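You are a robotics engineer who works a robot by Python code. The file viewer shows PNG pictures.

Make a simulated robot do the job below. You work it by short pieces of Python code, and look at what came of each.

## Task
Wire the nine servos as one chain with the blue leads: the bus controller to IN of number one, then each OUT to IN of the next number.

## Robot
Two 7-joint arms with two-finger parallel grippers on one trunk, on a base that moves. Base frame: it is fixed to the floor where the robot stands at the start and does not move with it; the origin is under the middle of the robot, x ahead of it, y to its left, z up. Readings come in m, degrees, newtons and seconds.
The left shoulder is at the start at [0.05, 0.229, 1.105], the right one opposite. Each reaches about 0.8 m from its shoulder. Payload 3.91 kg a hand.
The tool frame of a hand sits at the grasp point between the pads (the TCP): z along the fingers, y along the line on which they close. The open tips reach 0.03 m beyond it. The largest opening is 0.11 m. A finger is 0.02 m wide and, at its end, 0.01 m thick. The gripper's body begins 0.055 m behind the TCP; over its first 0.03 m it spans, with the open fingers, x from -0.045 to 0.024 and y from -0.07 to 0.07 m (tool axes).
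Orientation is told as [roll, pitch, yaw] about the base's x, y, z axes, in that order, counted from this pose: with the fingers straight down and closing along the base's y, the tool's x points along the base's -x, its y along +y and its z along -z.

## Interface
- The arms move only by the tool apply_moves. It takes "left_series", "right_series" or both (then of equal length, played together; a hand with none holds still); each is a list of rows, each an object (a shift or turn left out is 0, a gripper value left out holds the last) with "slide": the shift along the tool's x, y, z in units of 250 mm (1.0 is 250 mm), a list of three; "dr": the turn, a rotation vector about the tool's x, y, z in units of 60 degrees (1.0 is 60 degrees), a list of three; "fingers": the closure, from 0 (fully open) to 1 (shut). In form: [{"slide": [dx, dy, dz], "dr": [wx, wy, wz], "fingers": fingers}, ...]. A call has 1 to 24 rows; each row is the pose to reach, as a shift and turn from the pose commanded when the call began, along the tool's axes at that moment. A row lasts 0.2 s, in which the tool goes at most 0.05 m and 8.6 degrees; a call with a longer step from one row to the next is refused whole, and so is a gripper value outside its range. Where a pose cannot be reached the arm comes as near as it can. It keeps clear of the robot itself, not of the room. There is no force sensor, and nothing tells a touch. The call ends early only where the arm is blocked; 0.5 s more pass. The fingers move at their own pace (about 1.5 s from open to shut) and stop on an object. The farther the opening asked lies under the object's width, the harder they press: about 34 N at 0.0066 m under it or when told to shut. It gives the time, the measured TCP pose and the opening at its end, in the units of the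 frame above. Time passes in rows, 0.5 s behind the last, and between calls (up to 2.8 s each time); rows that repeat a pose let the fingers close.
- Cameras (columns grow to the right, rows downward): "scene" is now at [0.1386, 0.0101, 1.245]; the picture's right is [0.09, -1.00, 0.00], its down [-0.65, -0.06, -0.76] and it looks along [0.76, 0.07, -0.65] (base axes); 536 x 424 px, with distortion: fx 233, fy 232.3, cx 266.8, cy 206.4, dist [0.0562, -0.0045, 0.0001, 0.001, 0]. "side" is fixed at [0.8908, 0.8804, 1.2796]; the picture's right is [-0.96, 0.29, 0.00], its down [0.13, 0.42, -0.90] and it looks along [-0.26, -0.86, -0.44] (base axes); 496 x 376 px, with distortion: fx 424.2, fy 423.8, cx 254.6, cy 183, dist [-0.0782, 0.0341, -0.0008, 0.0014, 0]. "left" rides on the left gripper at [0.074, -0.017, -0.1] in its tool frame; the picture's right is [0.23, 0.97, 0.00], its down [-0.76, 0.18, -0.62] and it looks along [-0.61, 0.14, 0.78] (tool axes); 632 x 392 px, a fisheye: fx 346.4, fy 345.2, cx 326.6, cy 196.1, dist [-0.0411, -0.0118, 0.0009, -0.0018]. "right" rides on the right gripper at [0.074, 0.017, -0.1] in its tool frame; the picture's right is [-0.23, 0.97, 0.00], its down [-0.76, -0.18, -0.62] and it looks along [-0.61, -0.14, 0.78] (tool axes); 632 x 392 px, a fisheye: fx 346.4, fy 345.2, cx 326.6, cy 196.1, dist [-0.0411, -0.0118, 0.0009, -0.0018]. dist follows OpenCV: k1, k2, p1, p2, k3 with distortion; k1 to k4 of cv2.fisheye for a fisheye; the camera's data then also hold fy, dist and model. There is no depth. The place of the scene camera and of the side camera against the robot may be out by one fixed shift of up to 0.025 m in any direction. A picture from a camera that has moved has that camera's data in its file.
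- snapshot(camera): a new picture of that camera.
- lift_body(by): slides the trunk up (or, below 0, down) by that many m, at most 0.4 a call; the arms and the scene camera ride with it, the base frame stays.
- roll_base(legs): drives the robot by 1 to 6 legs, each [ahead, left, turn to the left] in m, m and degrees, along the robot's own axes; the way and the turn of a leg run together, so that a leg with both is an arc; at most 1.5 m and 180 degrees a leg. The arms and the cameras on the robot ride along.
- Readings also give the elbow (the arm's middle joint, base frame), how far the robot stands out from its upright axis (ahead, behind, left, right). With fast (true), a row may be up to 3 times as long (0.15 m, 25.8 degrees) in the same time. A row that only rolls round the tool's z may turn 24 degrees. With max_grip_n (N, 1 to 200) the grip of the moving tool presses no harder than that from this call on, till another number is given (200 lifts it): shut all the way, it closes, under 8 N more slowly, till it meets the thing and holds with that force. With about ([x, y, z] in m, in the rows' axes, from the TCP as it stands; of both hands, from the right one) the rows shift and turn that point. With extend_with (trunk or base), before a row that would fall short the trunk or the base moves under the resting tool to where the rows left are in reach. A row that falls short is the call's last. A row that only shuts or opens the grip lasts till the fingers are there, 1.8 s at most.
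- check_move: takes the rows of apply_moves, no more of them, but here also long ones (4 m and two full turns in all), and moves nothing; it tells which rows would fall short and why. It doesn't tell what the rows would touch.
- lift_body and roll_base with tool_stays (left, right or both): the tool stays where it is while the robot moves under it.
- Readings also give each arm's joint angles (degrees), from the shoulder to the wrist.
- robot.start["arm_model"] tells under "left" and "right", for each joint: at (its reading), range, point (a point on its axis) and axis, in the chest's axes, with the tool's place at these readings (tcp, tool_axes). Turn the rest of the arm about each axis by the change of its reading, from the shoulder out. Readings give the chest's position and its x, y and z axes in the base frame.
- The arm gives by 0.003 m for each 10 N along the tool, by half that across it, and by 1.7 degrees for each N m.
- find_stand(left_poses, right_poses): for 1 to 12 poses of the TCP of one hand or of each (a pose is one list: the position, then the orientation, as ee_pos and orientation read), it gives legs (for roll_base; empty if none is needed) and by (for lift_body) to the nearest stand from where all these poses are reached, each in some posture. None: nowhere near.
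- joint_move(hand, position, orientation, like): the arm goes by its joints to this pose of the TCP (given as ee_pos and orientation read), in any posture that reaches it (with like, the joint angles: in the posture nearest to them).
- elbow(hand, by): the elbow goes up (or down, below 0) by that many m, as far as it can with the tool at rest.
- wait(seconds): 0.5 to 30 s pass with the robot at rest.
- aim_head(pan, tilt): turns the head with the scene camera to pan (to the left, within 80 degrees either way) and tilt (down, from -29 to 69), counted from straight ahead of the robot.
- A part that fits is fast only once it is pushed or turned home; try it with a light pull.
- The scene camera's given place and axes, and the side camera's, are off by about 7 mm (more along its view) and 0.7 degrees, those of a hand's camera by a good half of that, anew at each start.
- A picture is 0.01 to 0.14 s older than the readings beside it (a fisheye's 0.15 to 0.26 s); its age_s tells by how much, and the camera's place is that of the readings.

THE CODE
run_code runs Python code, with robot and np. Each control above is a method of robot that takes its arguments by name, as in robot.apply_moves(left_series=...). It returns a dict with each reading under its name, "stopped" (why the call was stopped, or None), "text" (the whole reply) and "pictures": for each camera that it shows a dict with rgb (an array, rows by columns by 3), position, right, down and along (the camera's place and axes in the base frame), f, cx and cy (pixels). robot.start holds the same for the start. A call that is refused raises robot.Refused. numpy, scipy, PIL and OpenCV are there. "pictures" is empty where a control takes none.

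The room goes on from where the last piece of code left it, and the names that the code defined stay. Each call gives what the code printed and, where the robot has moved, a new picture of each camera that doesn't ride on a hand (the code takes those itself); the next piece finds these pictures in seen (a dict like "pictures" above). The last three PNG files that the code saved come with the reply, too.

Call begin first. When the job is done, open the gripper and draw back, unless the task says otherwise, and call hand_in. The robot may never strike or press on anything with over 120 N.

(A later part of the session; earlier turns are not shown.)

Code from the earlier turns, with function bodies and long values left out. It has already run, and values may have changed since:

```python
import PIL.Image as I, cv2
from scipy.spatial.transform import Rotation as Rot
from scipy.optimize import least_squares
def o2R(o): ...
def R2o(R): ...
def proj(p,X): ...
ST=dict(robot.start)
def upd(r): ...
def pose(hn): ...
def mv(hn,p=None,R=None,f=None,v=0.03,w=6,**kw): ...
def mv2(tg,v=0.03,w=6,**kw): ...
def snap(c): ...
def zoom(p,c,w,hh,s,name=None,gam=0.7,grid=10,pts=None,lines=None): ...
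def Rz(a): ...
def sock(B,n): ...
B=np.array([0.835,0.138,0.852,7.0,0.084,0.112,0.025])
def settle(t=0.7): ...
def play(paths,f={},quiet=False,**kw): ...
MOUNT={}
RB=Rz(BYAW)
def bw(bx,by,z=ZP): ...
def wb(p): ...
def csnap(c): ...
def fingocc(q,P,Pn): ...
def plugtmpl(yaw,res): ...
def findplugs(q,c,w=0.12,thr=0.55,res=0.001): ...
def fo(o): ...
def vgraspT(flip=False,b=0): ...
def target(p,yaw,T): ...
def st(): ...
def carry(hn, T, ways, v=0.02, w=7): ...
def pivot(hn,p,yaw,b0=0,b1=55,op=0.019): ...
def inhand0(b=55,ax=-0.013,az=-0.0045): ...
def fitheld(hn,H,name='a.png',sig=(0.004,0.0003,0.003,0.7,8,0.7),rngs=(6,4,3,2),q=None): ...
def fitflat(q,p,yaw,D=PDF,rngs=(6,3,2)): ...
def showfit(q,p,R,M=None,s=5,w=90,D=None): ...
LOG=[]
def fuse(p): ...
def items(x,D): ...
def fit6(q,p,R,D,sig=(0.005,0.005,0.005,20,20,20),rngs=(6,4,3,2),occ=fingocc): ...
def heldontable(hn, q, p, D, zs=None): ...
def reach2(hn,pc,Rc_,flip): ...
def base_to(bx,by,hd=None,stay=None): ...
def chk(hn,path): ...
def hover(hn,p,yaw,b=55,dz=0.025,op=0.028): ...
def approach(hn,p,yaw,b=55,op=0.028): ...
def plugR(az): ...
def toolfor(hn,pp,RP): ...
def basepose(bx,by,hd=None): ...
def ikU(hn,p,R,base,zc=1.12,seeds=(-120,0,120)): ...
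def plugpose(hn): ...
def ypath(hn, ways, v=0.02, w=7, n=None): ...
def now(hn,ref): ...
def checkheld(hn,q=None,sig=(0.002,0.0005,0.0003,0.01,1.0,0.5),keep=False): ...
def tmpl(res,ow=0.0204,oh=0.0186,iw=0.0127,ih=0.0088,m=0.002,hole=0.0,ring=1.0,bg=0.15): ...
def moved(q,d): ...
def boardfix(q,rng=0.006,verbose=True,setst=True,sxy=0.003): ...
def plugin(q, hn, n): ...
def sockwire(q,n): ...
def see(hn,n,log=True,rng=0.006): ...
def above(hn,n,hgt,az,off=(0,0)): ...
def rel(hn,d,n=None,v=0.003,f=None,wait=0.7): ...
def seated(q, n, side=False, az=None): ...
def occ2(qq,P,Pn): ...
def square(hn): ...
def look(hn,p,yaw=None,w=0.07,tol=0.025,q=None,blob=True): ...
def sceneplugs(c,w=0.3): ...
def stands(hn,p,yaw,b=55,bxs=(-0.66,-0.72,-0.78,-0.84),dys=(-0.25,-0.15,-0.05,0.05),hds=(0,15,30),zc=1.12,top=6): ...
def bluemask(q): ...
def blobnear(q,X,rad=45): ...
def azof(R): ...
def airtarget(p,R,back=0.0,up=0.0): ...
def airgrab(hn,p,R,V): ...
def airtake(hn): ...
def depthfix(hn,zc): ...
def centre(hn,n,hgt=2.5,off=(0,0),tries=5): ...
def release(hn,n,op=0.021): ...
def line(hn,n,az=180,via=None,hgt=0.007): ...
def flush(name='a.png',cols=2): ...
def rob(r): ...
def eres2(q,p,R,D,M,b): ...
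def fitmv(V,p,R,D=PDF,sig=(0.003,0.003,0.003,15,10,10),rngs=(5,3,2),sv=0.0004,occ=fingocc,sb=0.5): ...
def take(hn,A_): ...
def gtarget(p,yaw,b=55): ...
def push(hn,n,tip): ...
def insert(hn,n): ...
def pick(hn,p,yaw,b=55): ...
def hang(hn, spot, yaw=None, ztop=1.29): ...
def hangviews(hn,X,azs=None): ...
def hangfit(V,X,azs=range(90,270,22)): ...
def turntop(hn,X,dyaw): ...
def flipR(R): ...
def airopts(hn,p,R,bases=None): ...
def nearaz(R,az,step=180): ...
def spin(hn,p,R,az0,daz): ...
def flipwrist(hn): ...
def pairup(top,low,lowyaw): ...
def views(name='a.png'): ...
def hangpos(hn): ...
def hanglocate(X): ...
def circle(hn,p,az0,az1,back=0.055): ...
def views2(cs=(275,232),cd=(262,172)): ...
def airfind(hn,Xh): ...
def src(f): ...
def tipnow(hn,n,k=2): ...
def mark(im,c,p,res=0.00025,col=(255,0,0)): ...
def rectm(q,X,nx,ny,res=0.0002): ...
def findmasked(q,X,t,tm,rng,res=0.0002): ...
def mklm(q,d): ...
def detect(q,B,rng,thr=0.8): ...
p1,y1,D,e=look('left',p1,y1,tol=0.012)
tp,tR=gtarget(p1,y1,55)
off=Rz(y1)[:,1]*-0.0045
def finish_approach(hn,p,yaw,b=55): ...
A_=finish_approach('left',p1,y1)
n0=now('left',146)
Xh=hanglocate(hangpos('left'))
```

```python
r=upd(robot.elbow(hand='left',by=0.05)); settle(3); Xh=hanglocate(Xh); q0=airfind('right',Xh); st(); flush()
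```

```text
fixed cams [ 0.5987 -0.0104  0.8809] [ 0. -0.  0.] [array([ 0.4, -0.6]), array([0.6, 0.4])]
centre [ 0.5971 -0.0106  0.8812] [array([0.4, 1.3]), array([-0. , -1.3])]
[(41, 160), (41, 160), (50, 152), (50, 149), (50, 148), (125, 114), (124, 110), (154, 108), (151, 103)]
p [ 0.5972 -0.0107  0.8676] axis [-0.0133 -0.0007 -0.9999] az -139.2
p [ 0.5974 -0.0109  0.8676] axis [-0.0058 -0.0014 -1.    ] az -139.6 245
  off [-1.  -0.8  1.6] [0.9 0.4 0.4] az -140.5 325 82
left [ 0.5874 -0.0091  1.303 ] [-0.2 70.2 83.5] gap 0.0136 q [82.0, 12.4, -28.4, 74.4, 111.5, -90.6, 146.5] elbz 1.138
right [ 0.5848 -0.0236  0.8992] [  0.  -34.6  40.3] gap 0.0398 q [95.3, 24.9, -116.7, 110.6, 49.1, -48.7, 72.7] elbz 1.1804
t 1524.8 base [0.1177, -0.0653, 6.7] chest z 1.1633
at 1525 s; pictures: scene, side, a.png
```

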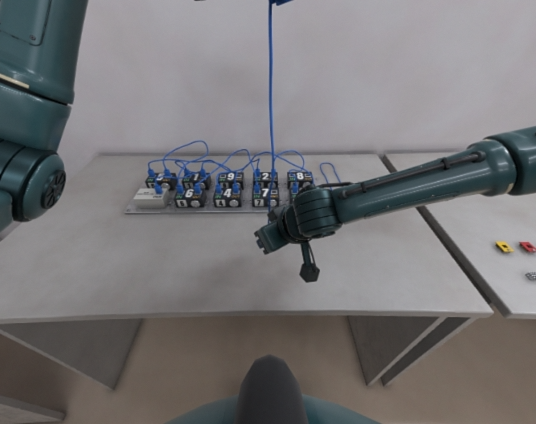

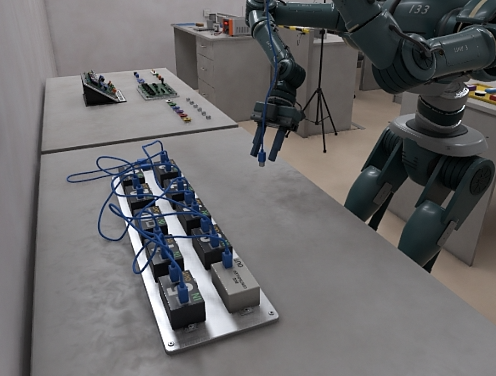

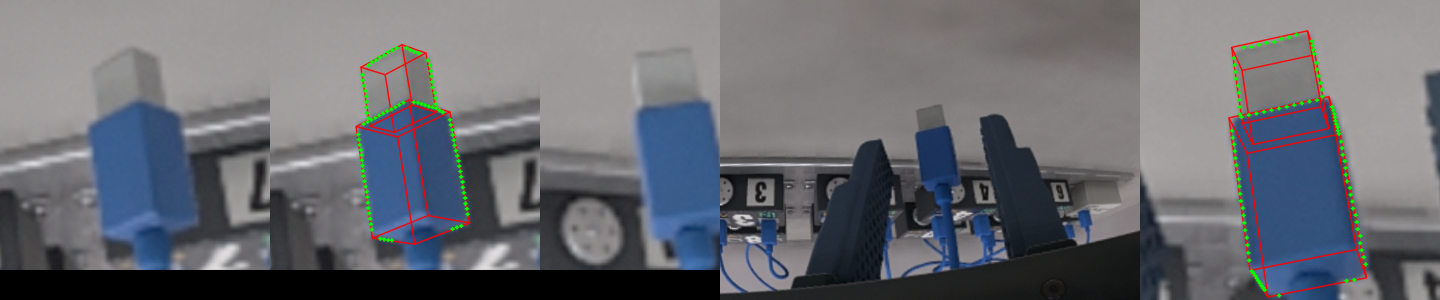

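```python
airtake('right'); pairup('left','right',40); checkheld('left',sig=(0.002,0.001,1e-5,0.01,0.01,0.01),keep=True); st()
base_to(-0.635,-0.19)
mv2({'left':above('left','7o',0.07,180,(-0.025,0)),'right':above('right','7o',0.10,180,(-0.05,-0.21))},v=0.02)
mv('left',*above('left','7o',0.03,180,(-0.01,0)),v=0.01)
q,tip,ob=see('left','7o'); st(); flush()
```

```text
check right shift [ 0.2072 -0.0361 -0.0001] rot [ 0.  0. -0.] err 0.15 36 gap 0.0137
[ 3.265   0.0361 36.0925] 34.62218695223786
check left shift [-0.1332 -0.1147  0.0001] rot [ 0.  0. -0.] err 0.29 32 gap 0.0136
left [0.588  0.1482 1.0628] [ -0.  -35.2   6.8] gap 0.0136 q [94.8, 45.5, -84.6, 118.4, 63.6, -85.7, 72.8] elbz 1.182
right [ 0.5861 -0.0641  1.0317] [  0.4 -34.7   6.6] gap 0.0137 q [110.2, 25.5, -106.1, 116.6, 67.7, -76.6, 95.8] elbz 1.2553
t 1538.5 base [0.1177, -0.0653, 6.7] chest z 1.1605
base [-0.6374 -0.1919] 6.8 0]
fix [ 0.1 -0.1 -0.3] [-0.05  0.05 -0.01] ['7o', '9i', '9o', '8o', 'L7'] rms 0.06
  tip [-11.48   0.99  29.92] tilt [-0.33  0.07] turn -0.28 gap 0.0136
left [ 0.7782 -0.0089  0.9204] [  0.1 -34.6   6.5] gap 0.0136 q [81.3, 21.6, -94.3, 93.0, 47.3, -74.0, 78.8] elbz 1.1162
right [ 0.7678 -0.2243  0.9905] [  0.1 -34.7   6.8] gap 0.0137 q [106.2, 42.3, -112.9, 112.7, 61.2, -64.3, 80.1] elbz 1.2228
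t 1545.9 base [0.2278, -0.1256, 6.8] chest z 1.1634
at 1546 s; pictures: scene, side, a.png
```

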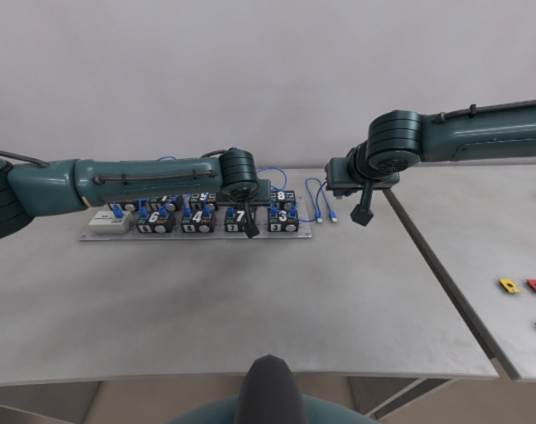

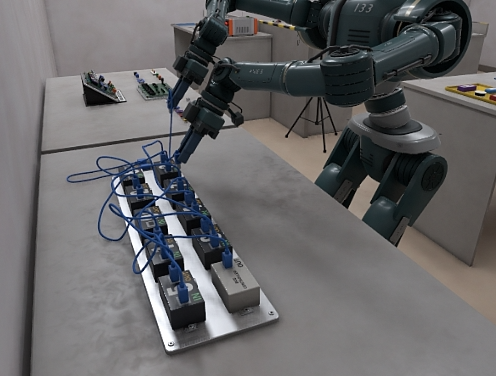

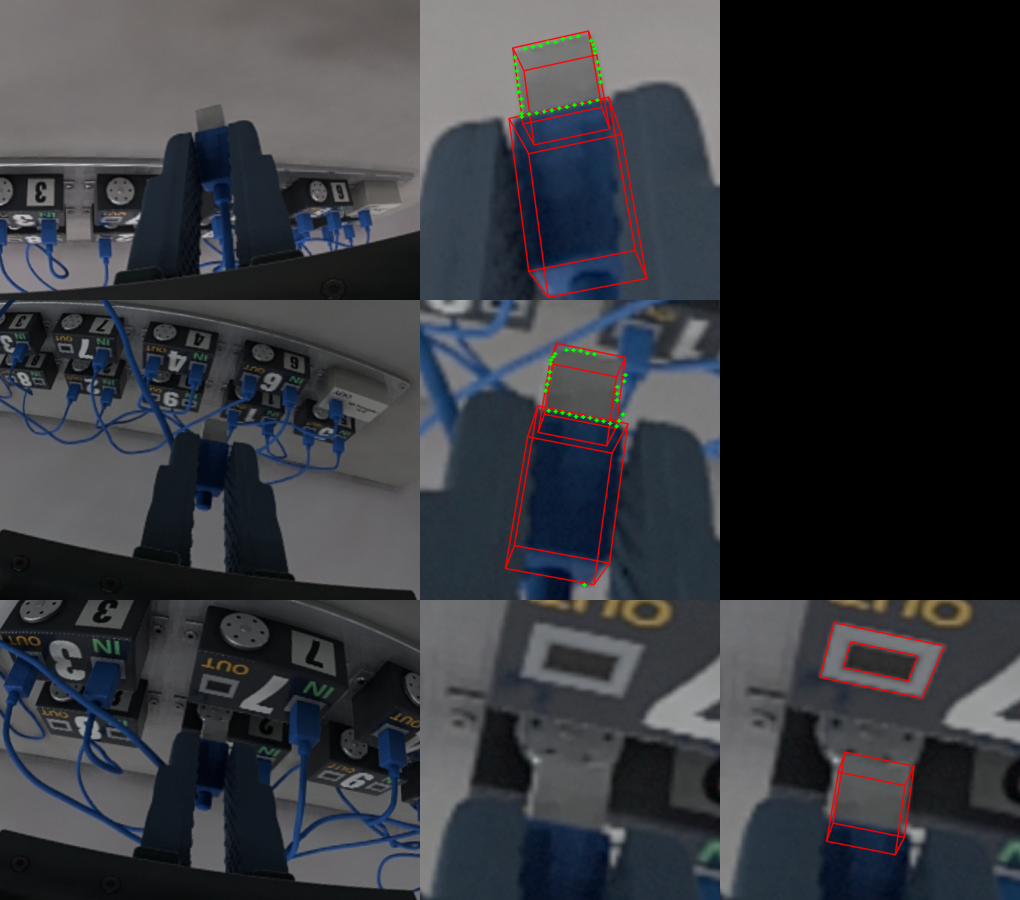

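```python
views2((305,205),(175,150)); LOG.append(np.hstack([snap('left')['rgb'],snap('right')['rgb']])); flush()
```

```text
at 1546 s; pictures: a.png
```

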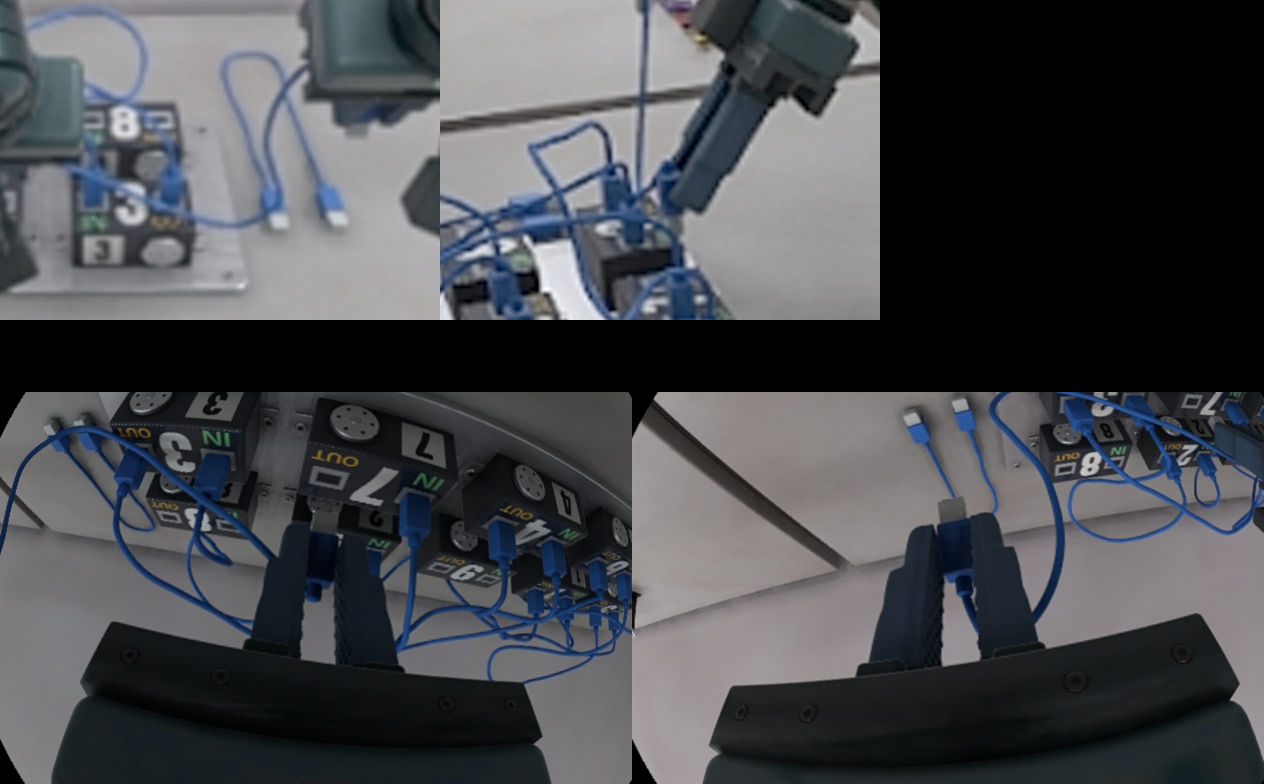

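```python
mv('right',*above('right','7o',0.12,180,(-0.04,-0.21)),v=0.01)
line('left','7o'); ok=insert('left','7o'); print(ok)
if ok: release('left','7o')
flush()
```

```text
SHORT right 0.0032 0.1
fix [-0.1  0.2 -0.3] [0.01 0.03 0.02] ['9o', '8i', '8o', 'L7'] rms 0.03
  tip [-0.35  0.37  4.91] tilt [-0.03 -0.27] turn 0.03 gap 0.0136
centred [-0.33  0.26  1.84] [-0.1 -0.3] 0.1 ['9o', '8i', '8o', 'L7']
no sockets seen
no sockets seen
-2.2>(-0.5 0.3 -1.4) -3.4>(-0.5 0.3 -2.1) -4.6>(-0.6 0.2 -3.0) -10.6>(-0.8 -0.1 -7.9) -13.6>(-0.4 0.1 -8.1) -16.6>(-0.4 0.5 -10.2) -19.6>(-0.7 0.5 -12.6) -22.6>(0.1 0.1 -12.9) -12.1>(0.8 -0.2 -13.0)
HOME -12.92
True
seat 7o [-0.06 -0.41  0.4 ] err 0.29 70
at 1577 s; pictures: scene, side, a.png
```

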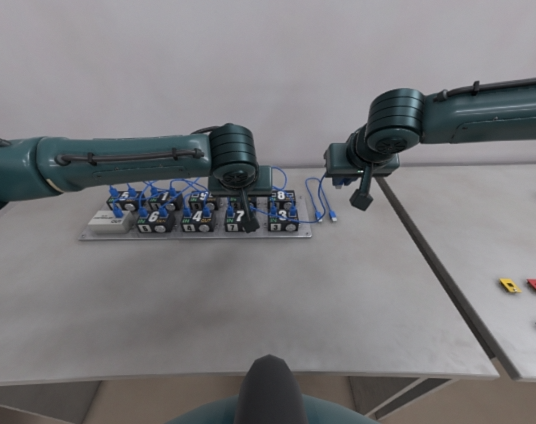

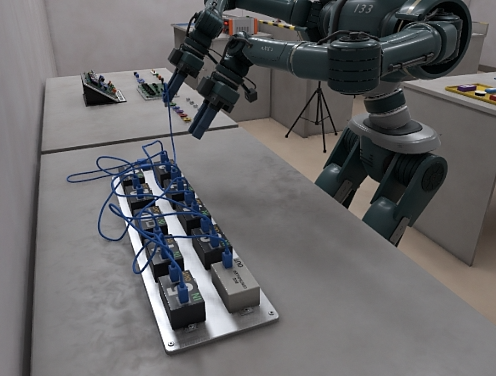

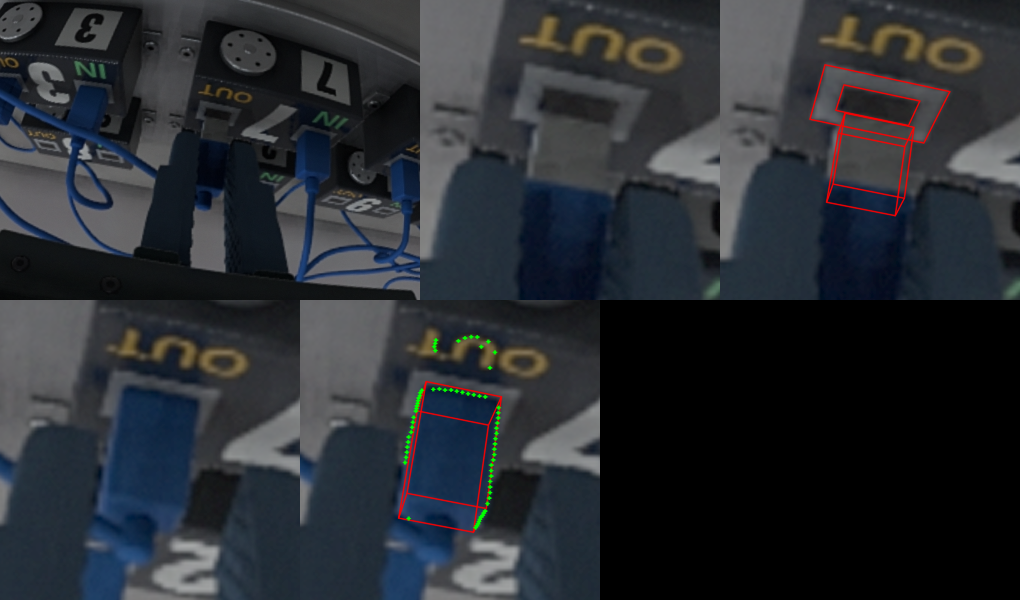

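```python
p,R=pose('left'); mv('left',bw(-0.16,0.08,1.06),R)
mv('right',*above('right','8i',0.24,180,(-0.08,-0.06)),v=0.012)
mv('right',*above('right','8i',0.13,180,(0.0,0.0)),v=0.012)
q=csnap('right'); LOG.append(cv2.resize(q['rgb'],(1264,784))); views2((285,195),(160,165)); flush()
```

```text
at 1588 s; pictures: scene, side, a.png
```

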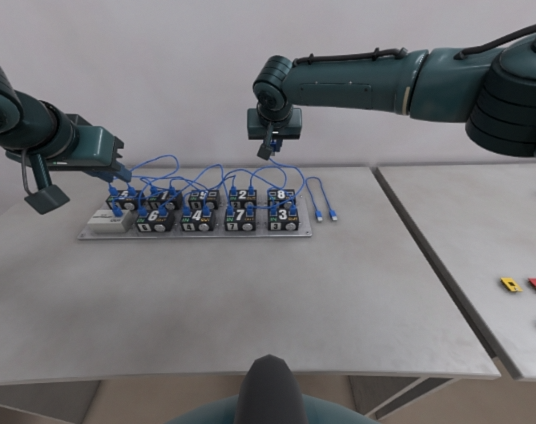

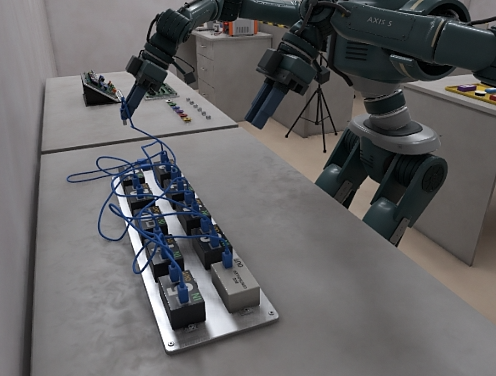

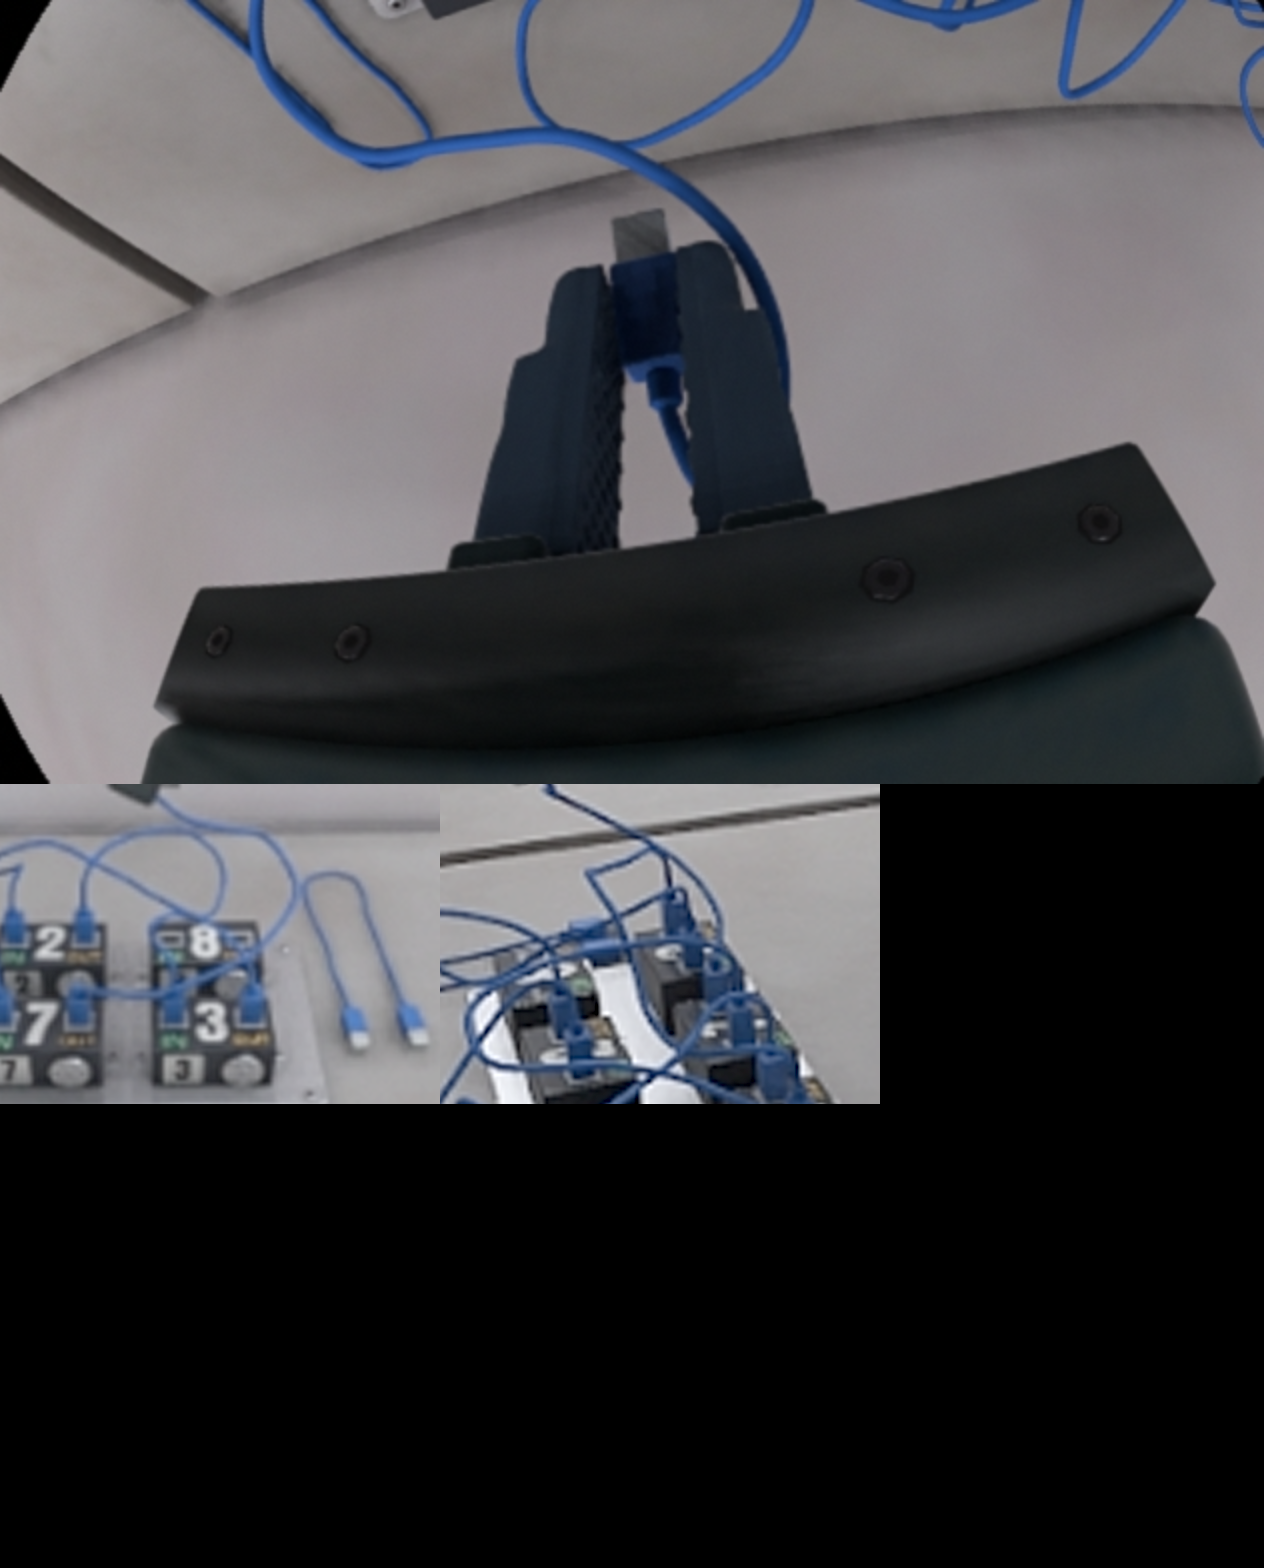

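```python
def campose(hn,pos,tgt):
    # tool pose (pitch, yaw only) with the camera at pos looking at about tgt
    mp,mR=MOUNT[hn]; d=np.array(tgt)-pos; d/=np.linalg.norm(d); a=mR@np.array([0,-0.2,1]); a/=np.linalg.norm(a)
    s=least_squares(lambda o:o2R([0,o[0],o[1]])@a-d,[0,np.degrees(np.arctan2(d[1],d[0]))]); R=o2R([0,*s.x]); return pos-R@mp,R
tp,tR=campose('left',bw(-0.02,0.0,1.13),sock(B,'8i')); print(wb(tp),tp[2],R2o(tR))
print(chk('left',[(tp,tR)])[:400])
```

```text
[ 0.0091 -0.0959] 1.041402000133393 [  0.     -10.0205 -75.5757]
every row is in reach
at 1588 s; pictures: scene, side
```

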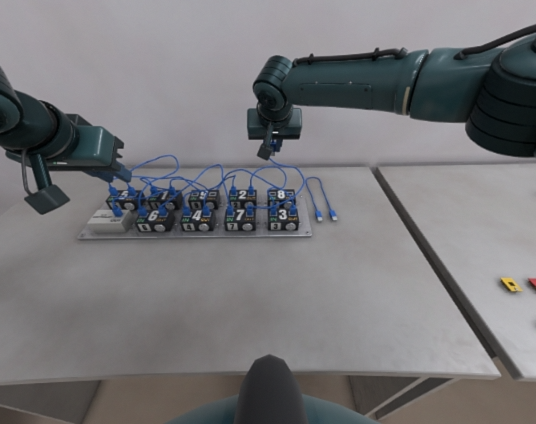

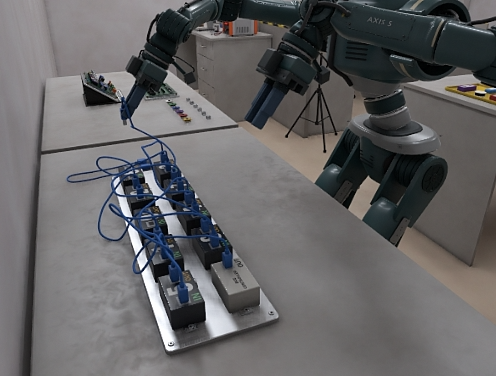

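```python
tp,tR=campose('left',bw(-0.02,0.05,1.10),sock(B,'8i')); print(wb(tp),tp[2],R2o(tR))
mv('left',tp+[0,0,0.03],tR,f=fo(0.09)); mv('left',tp,tR); q=csnap('left'); q1=q
c=proj(q,sock(B,'8i')+[0,0,0.02])[0]; z=zoom(q,c,260,200,4,grid=0); LOG.append(z[::-1,::-1]); flush()
```

```text
[ 0.0077 -0.0592] 1.027912063404573 [  0.     -18.9927 -77.235 ]
SHORT left 0.0035 0.2
at 1593 s; pictures: scene, side, a.png
```

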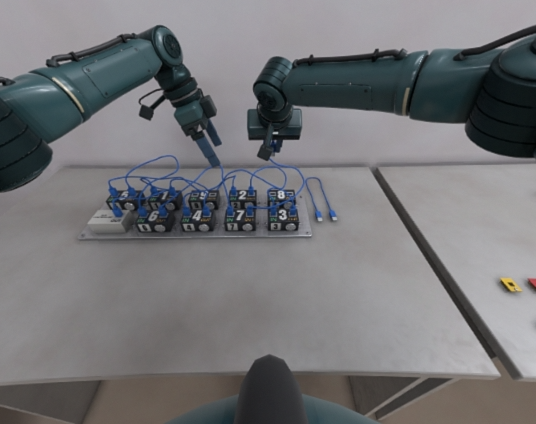

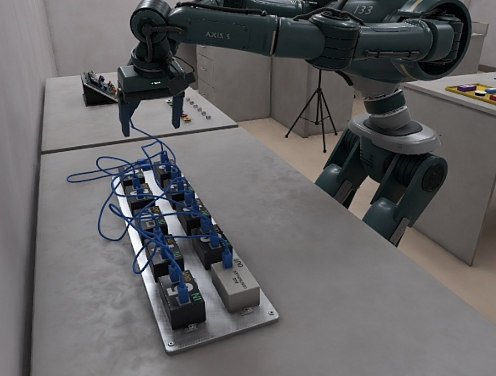

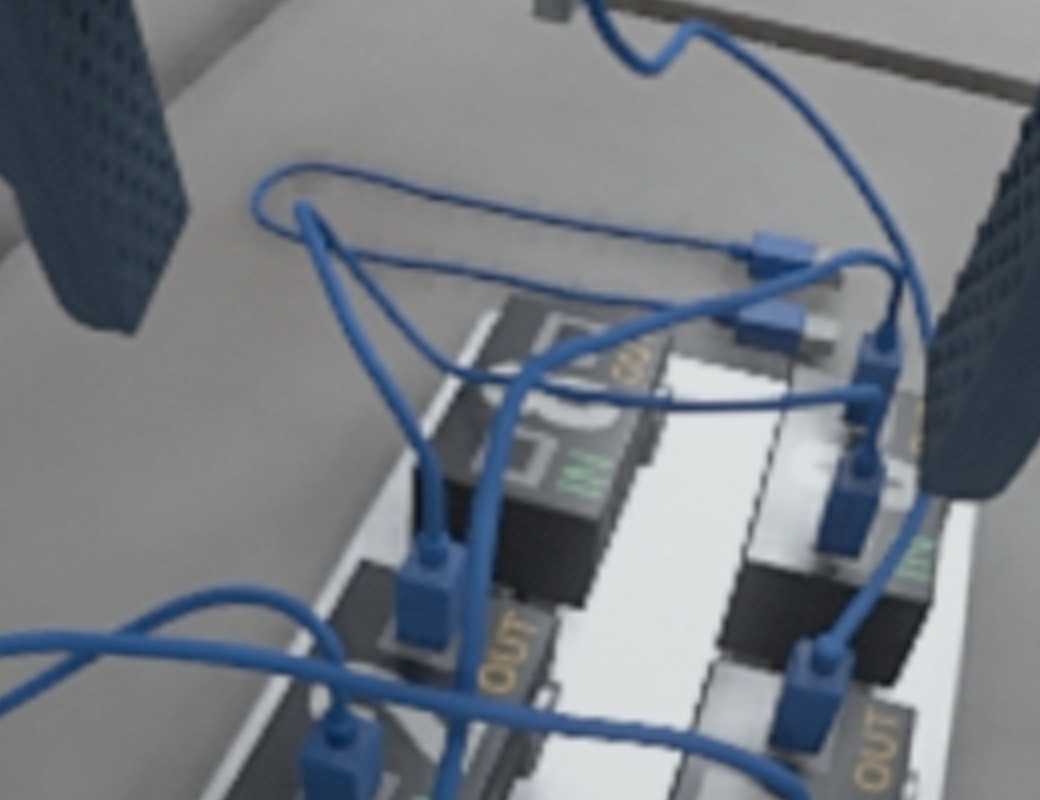

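```python
def lview(n='8i',hn='left',w=260,hh=200,s=3):
    q=csnap(hn); c=proj(q,sock(B,n)+[0,0,0.02])[0]; return zoom(q,c,w,hh,s,grid=0)[::-1,::-1]
mv('left',pose('left')[0]+RB@[0,0.02,0.0],None)
mv('right',*above('right','8i',0.11,180,(0.005,-0.04)),v=0.012)
mv('right',*above('right','8i',0.055,180,(0.005,-0.04)),v=0.008)
q=csnap('right'); LOG.append(np.hstack([lview(),cv2.resize(q['rgb'],(967,600))[::-1,::-1]])); flush()
```

```text
at 1599 s; pictures: scene, side, a.png
```

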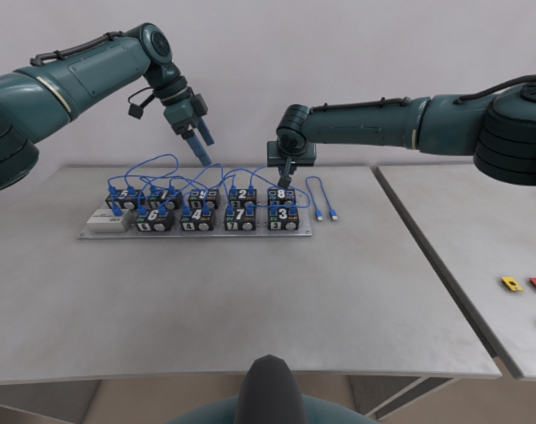

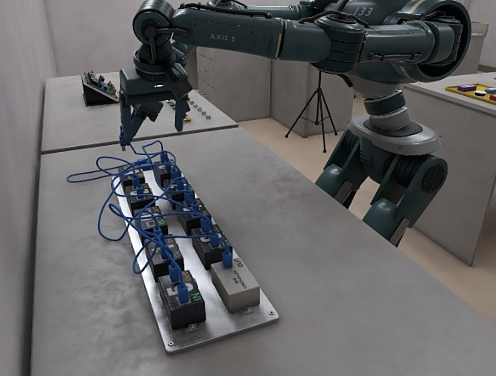

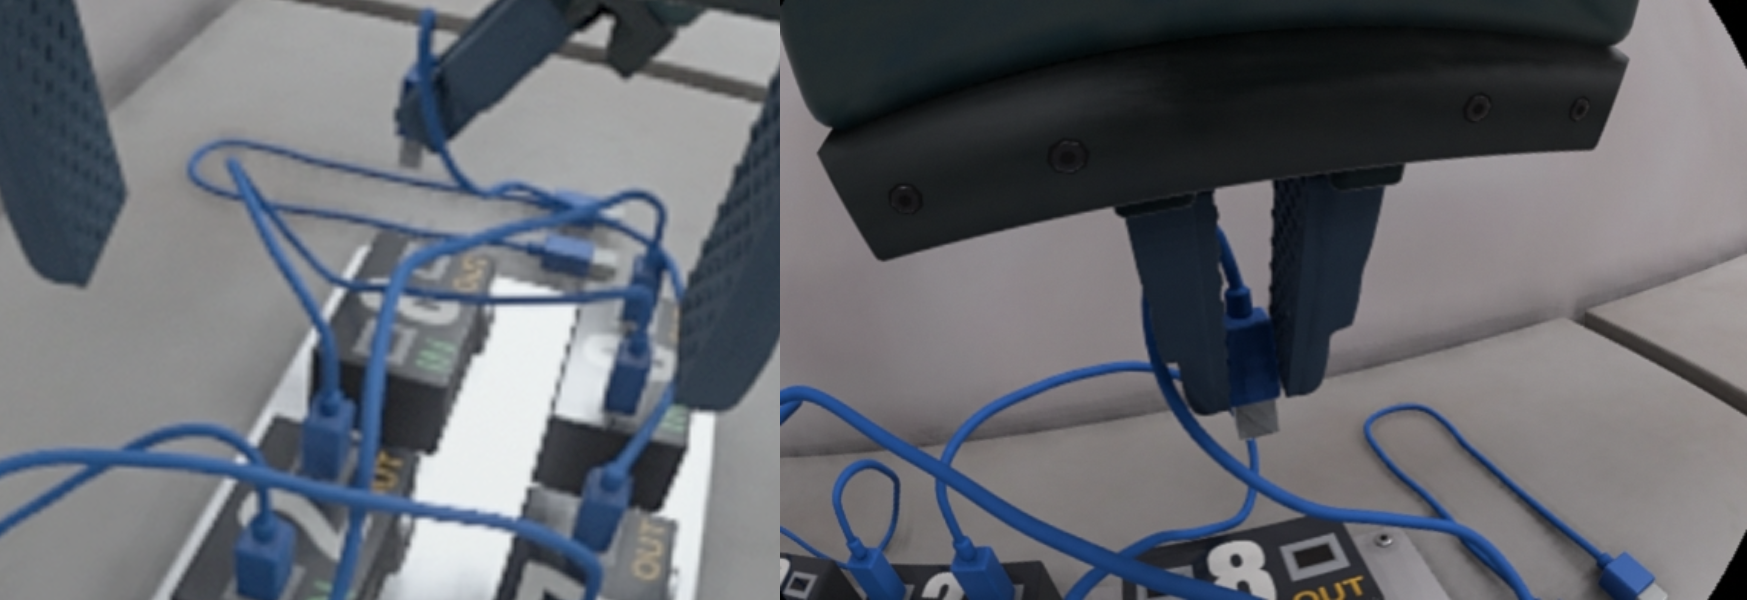

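```python
mv('right',*above('right','8i',0.025,180,(0.0,-0.04)),v=0.008)
q,ob=boardfix(csnap('right')); a=cv2.resize(q['rgb'],(967,600))[::-1,::-1]; LOG.append(np.hstack([lview(),a]))
if ob: mklm(q,'8')
mv('right',*above('right','8i',0.008,180,(0.0,-0.036)),v=0.006)
q,ob=boardfix(csnap('right')); LOG.append(np.hstack([lview(),cv2.resize(q['rgb'],(967,600))[::-1,::-1]])); flush()
```

```text
SHORT right 0.003 0.5
fix [-0.8 -1.4 -0.1] [-0.  0.  0.] ['8i'] rms 0.0
landmark 8 0.78
fix [ 0.1  0.1 -0.4] [0.   0.   0.08] ['8i', '8o', 'L8'] rms 0.16
at 1603 s; pictures: scene, side, a.png
```

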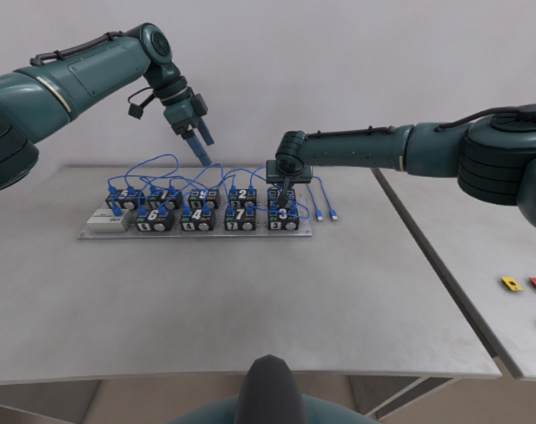

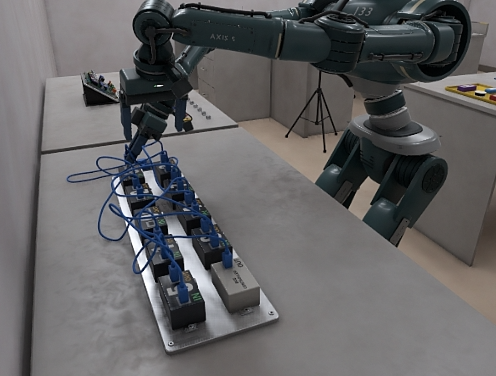

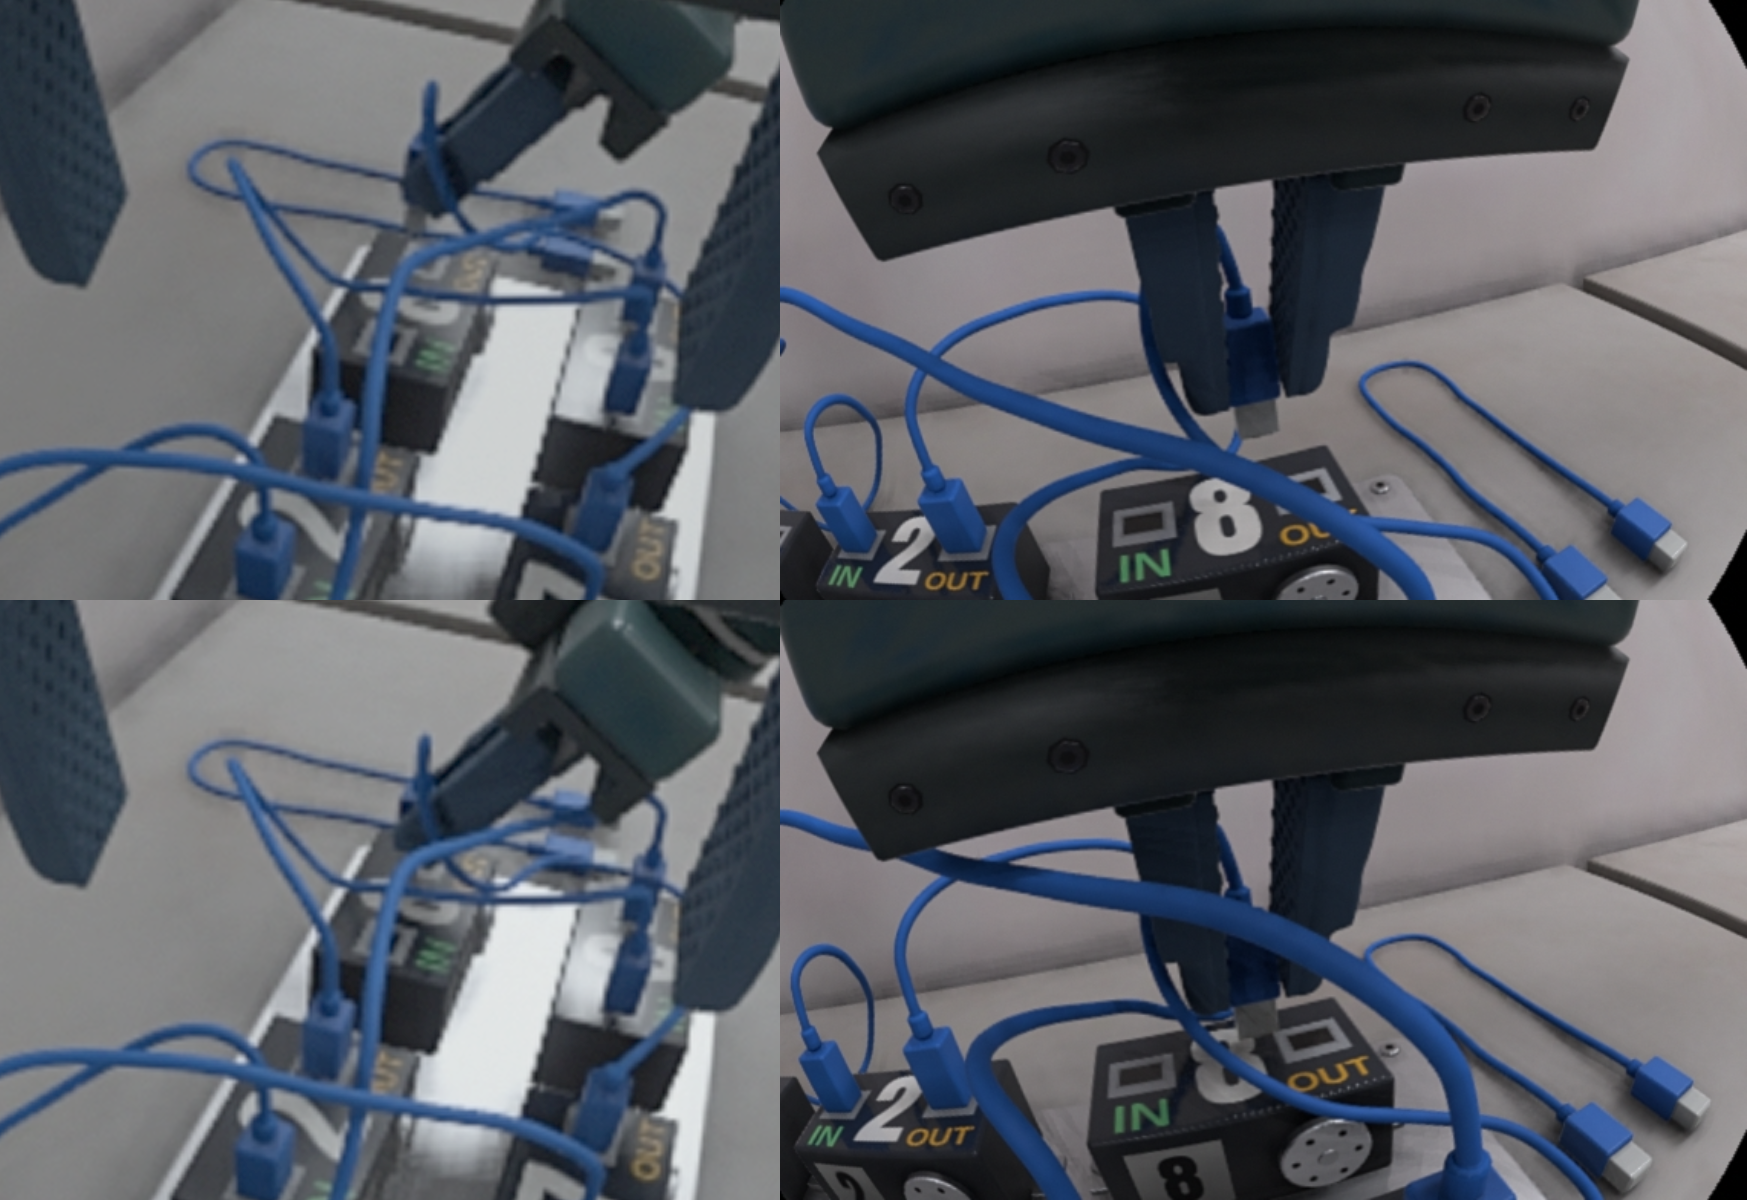

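```python
mv('right',*above('right','8i',0.004,180,(0.0,-0.034)),v=0.003)
mv('right',*above('right','8i',0.004,180,(0.0,0.0)),v=0.004)
q,tip,ob=see('right','8i'); LOG.append(np.hstack([lview(),cv2.resize(q['rgb'],(967,600))[::-1,::-1]])); flush()
```

```text
fix [-0.5 -0.4 -1. ] [0.04 0.01 0.1 ] ['9o', '8o', 'L8'] rms 0.09
  tip [0.29 0.45 3.9 ] tilt [0.03 0.17] turn 0.62 gap 0.0137
at 1607 s; pictures: scene, side, a.png
```

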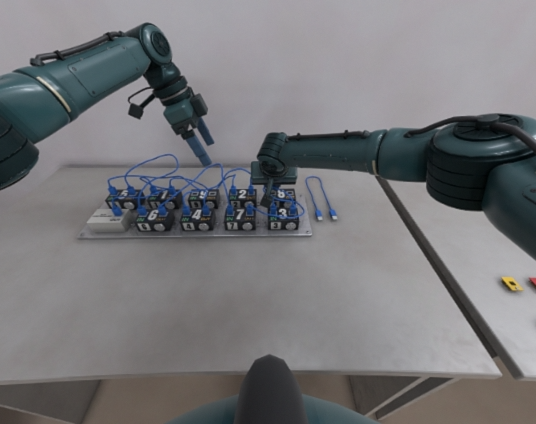

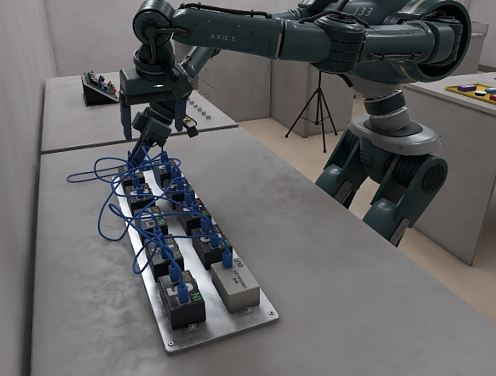

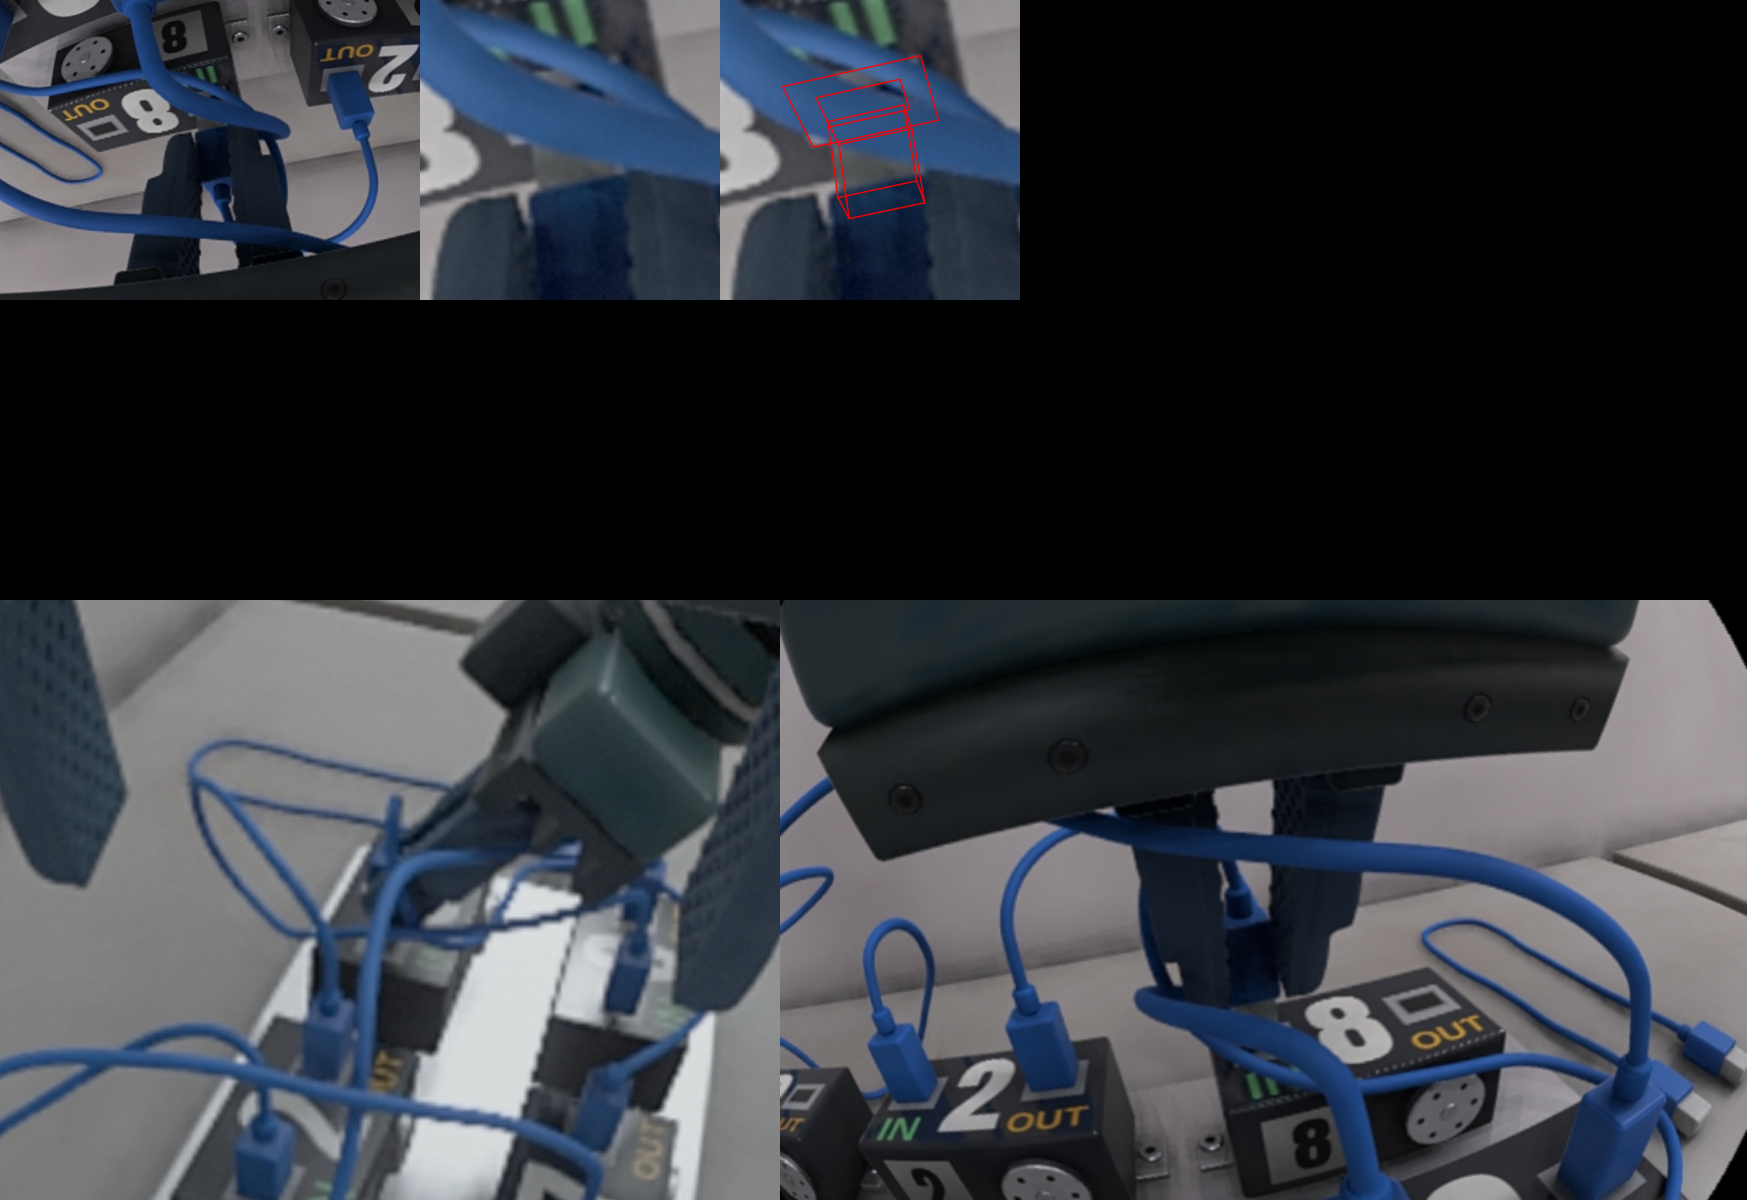

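```python
ok=insert('right','8i'); print(ok)
q=csnap('right'); LOG.append(np.hstack([lview(),cv2.resize(q['rgb'],(967,600))[::-1,::-1]])); flush()
```

```text
centred [-0.16  0.12  2.5 ] [0.  0.1] 0.6 ['8o', 'L8']
-2.2>(0.6 0.2 -1.3) -3.4>(0.5 0.2 -1.4) -4.6>(-0.1 -0.1 -1.8) -5.8>(-0.3 -0.4 -4.0) -11.8>(-0.4 -0.4 -7.4) -14.8>(-1.5 0.3 -7.8) -17.8>(-1.8 0.5 -11.9) -20.8>(-1.7 0.4 -12.0) -11.2>(-1.6 0.4 -12.0)
HOME -11.99
True
at 1625 s; pictures: scene, side, a.png
```

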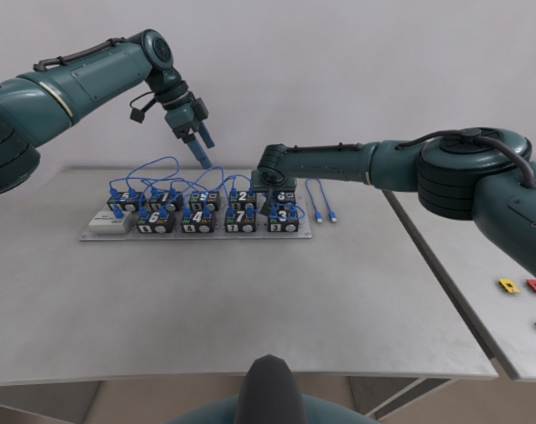

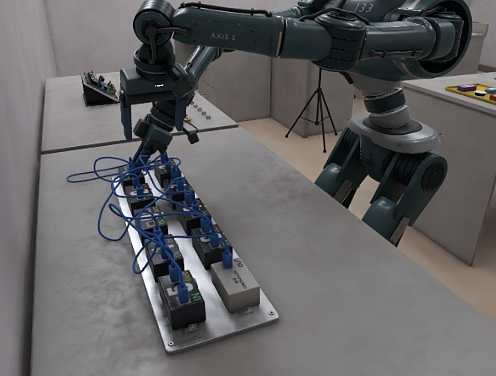

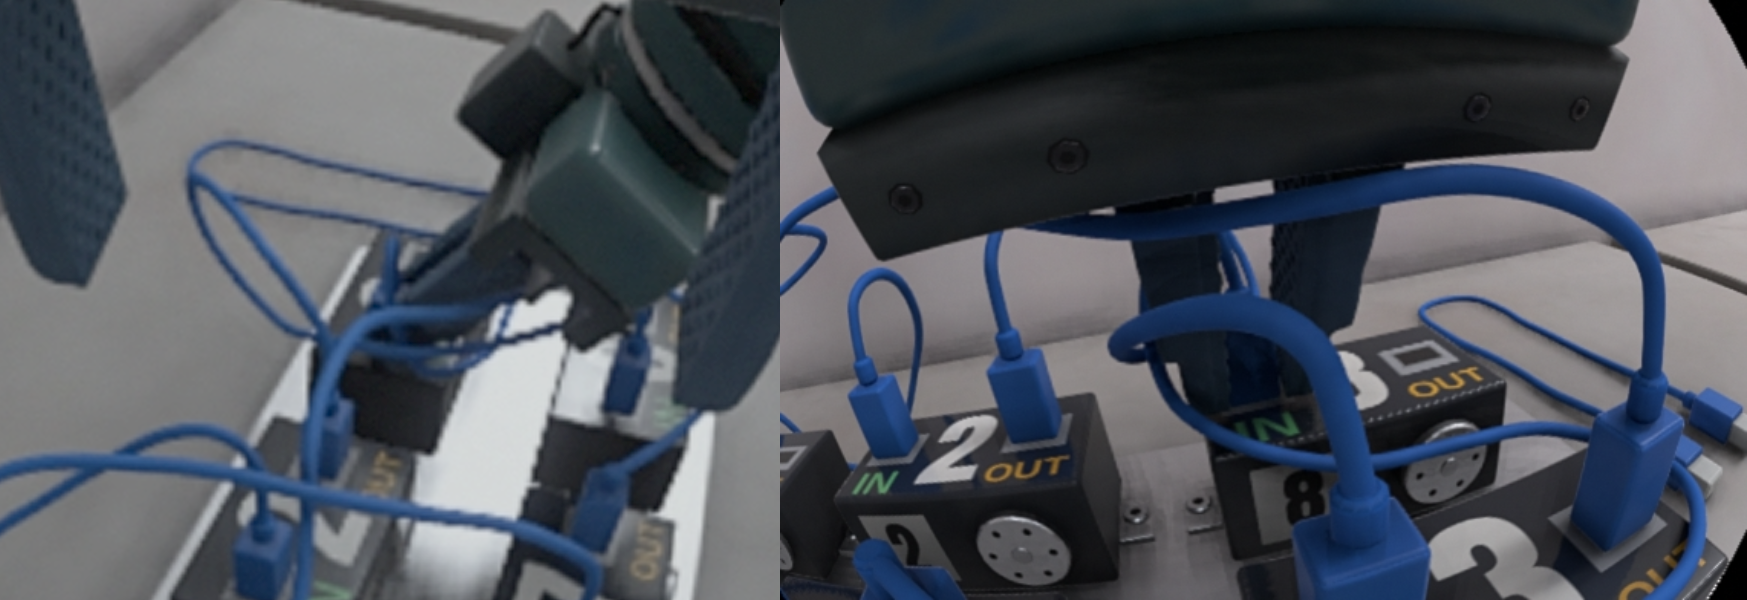

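```python
release('right','8i')
q=csnap('right'); LOG.append(np.hstack([lview(),cv2.resize(q['rgb'],(967,600))[::-1,::-1]])); flush()
```

```text
seat 8i [-0.09  0.39  0.36] err 0.27 55
at 1630 s; pictures: scene, side, a.png
```

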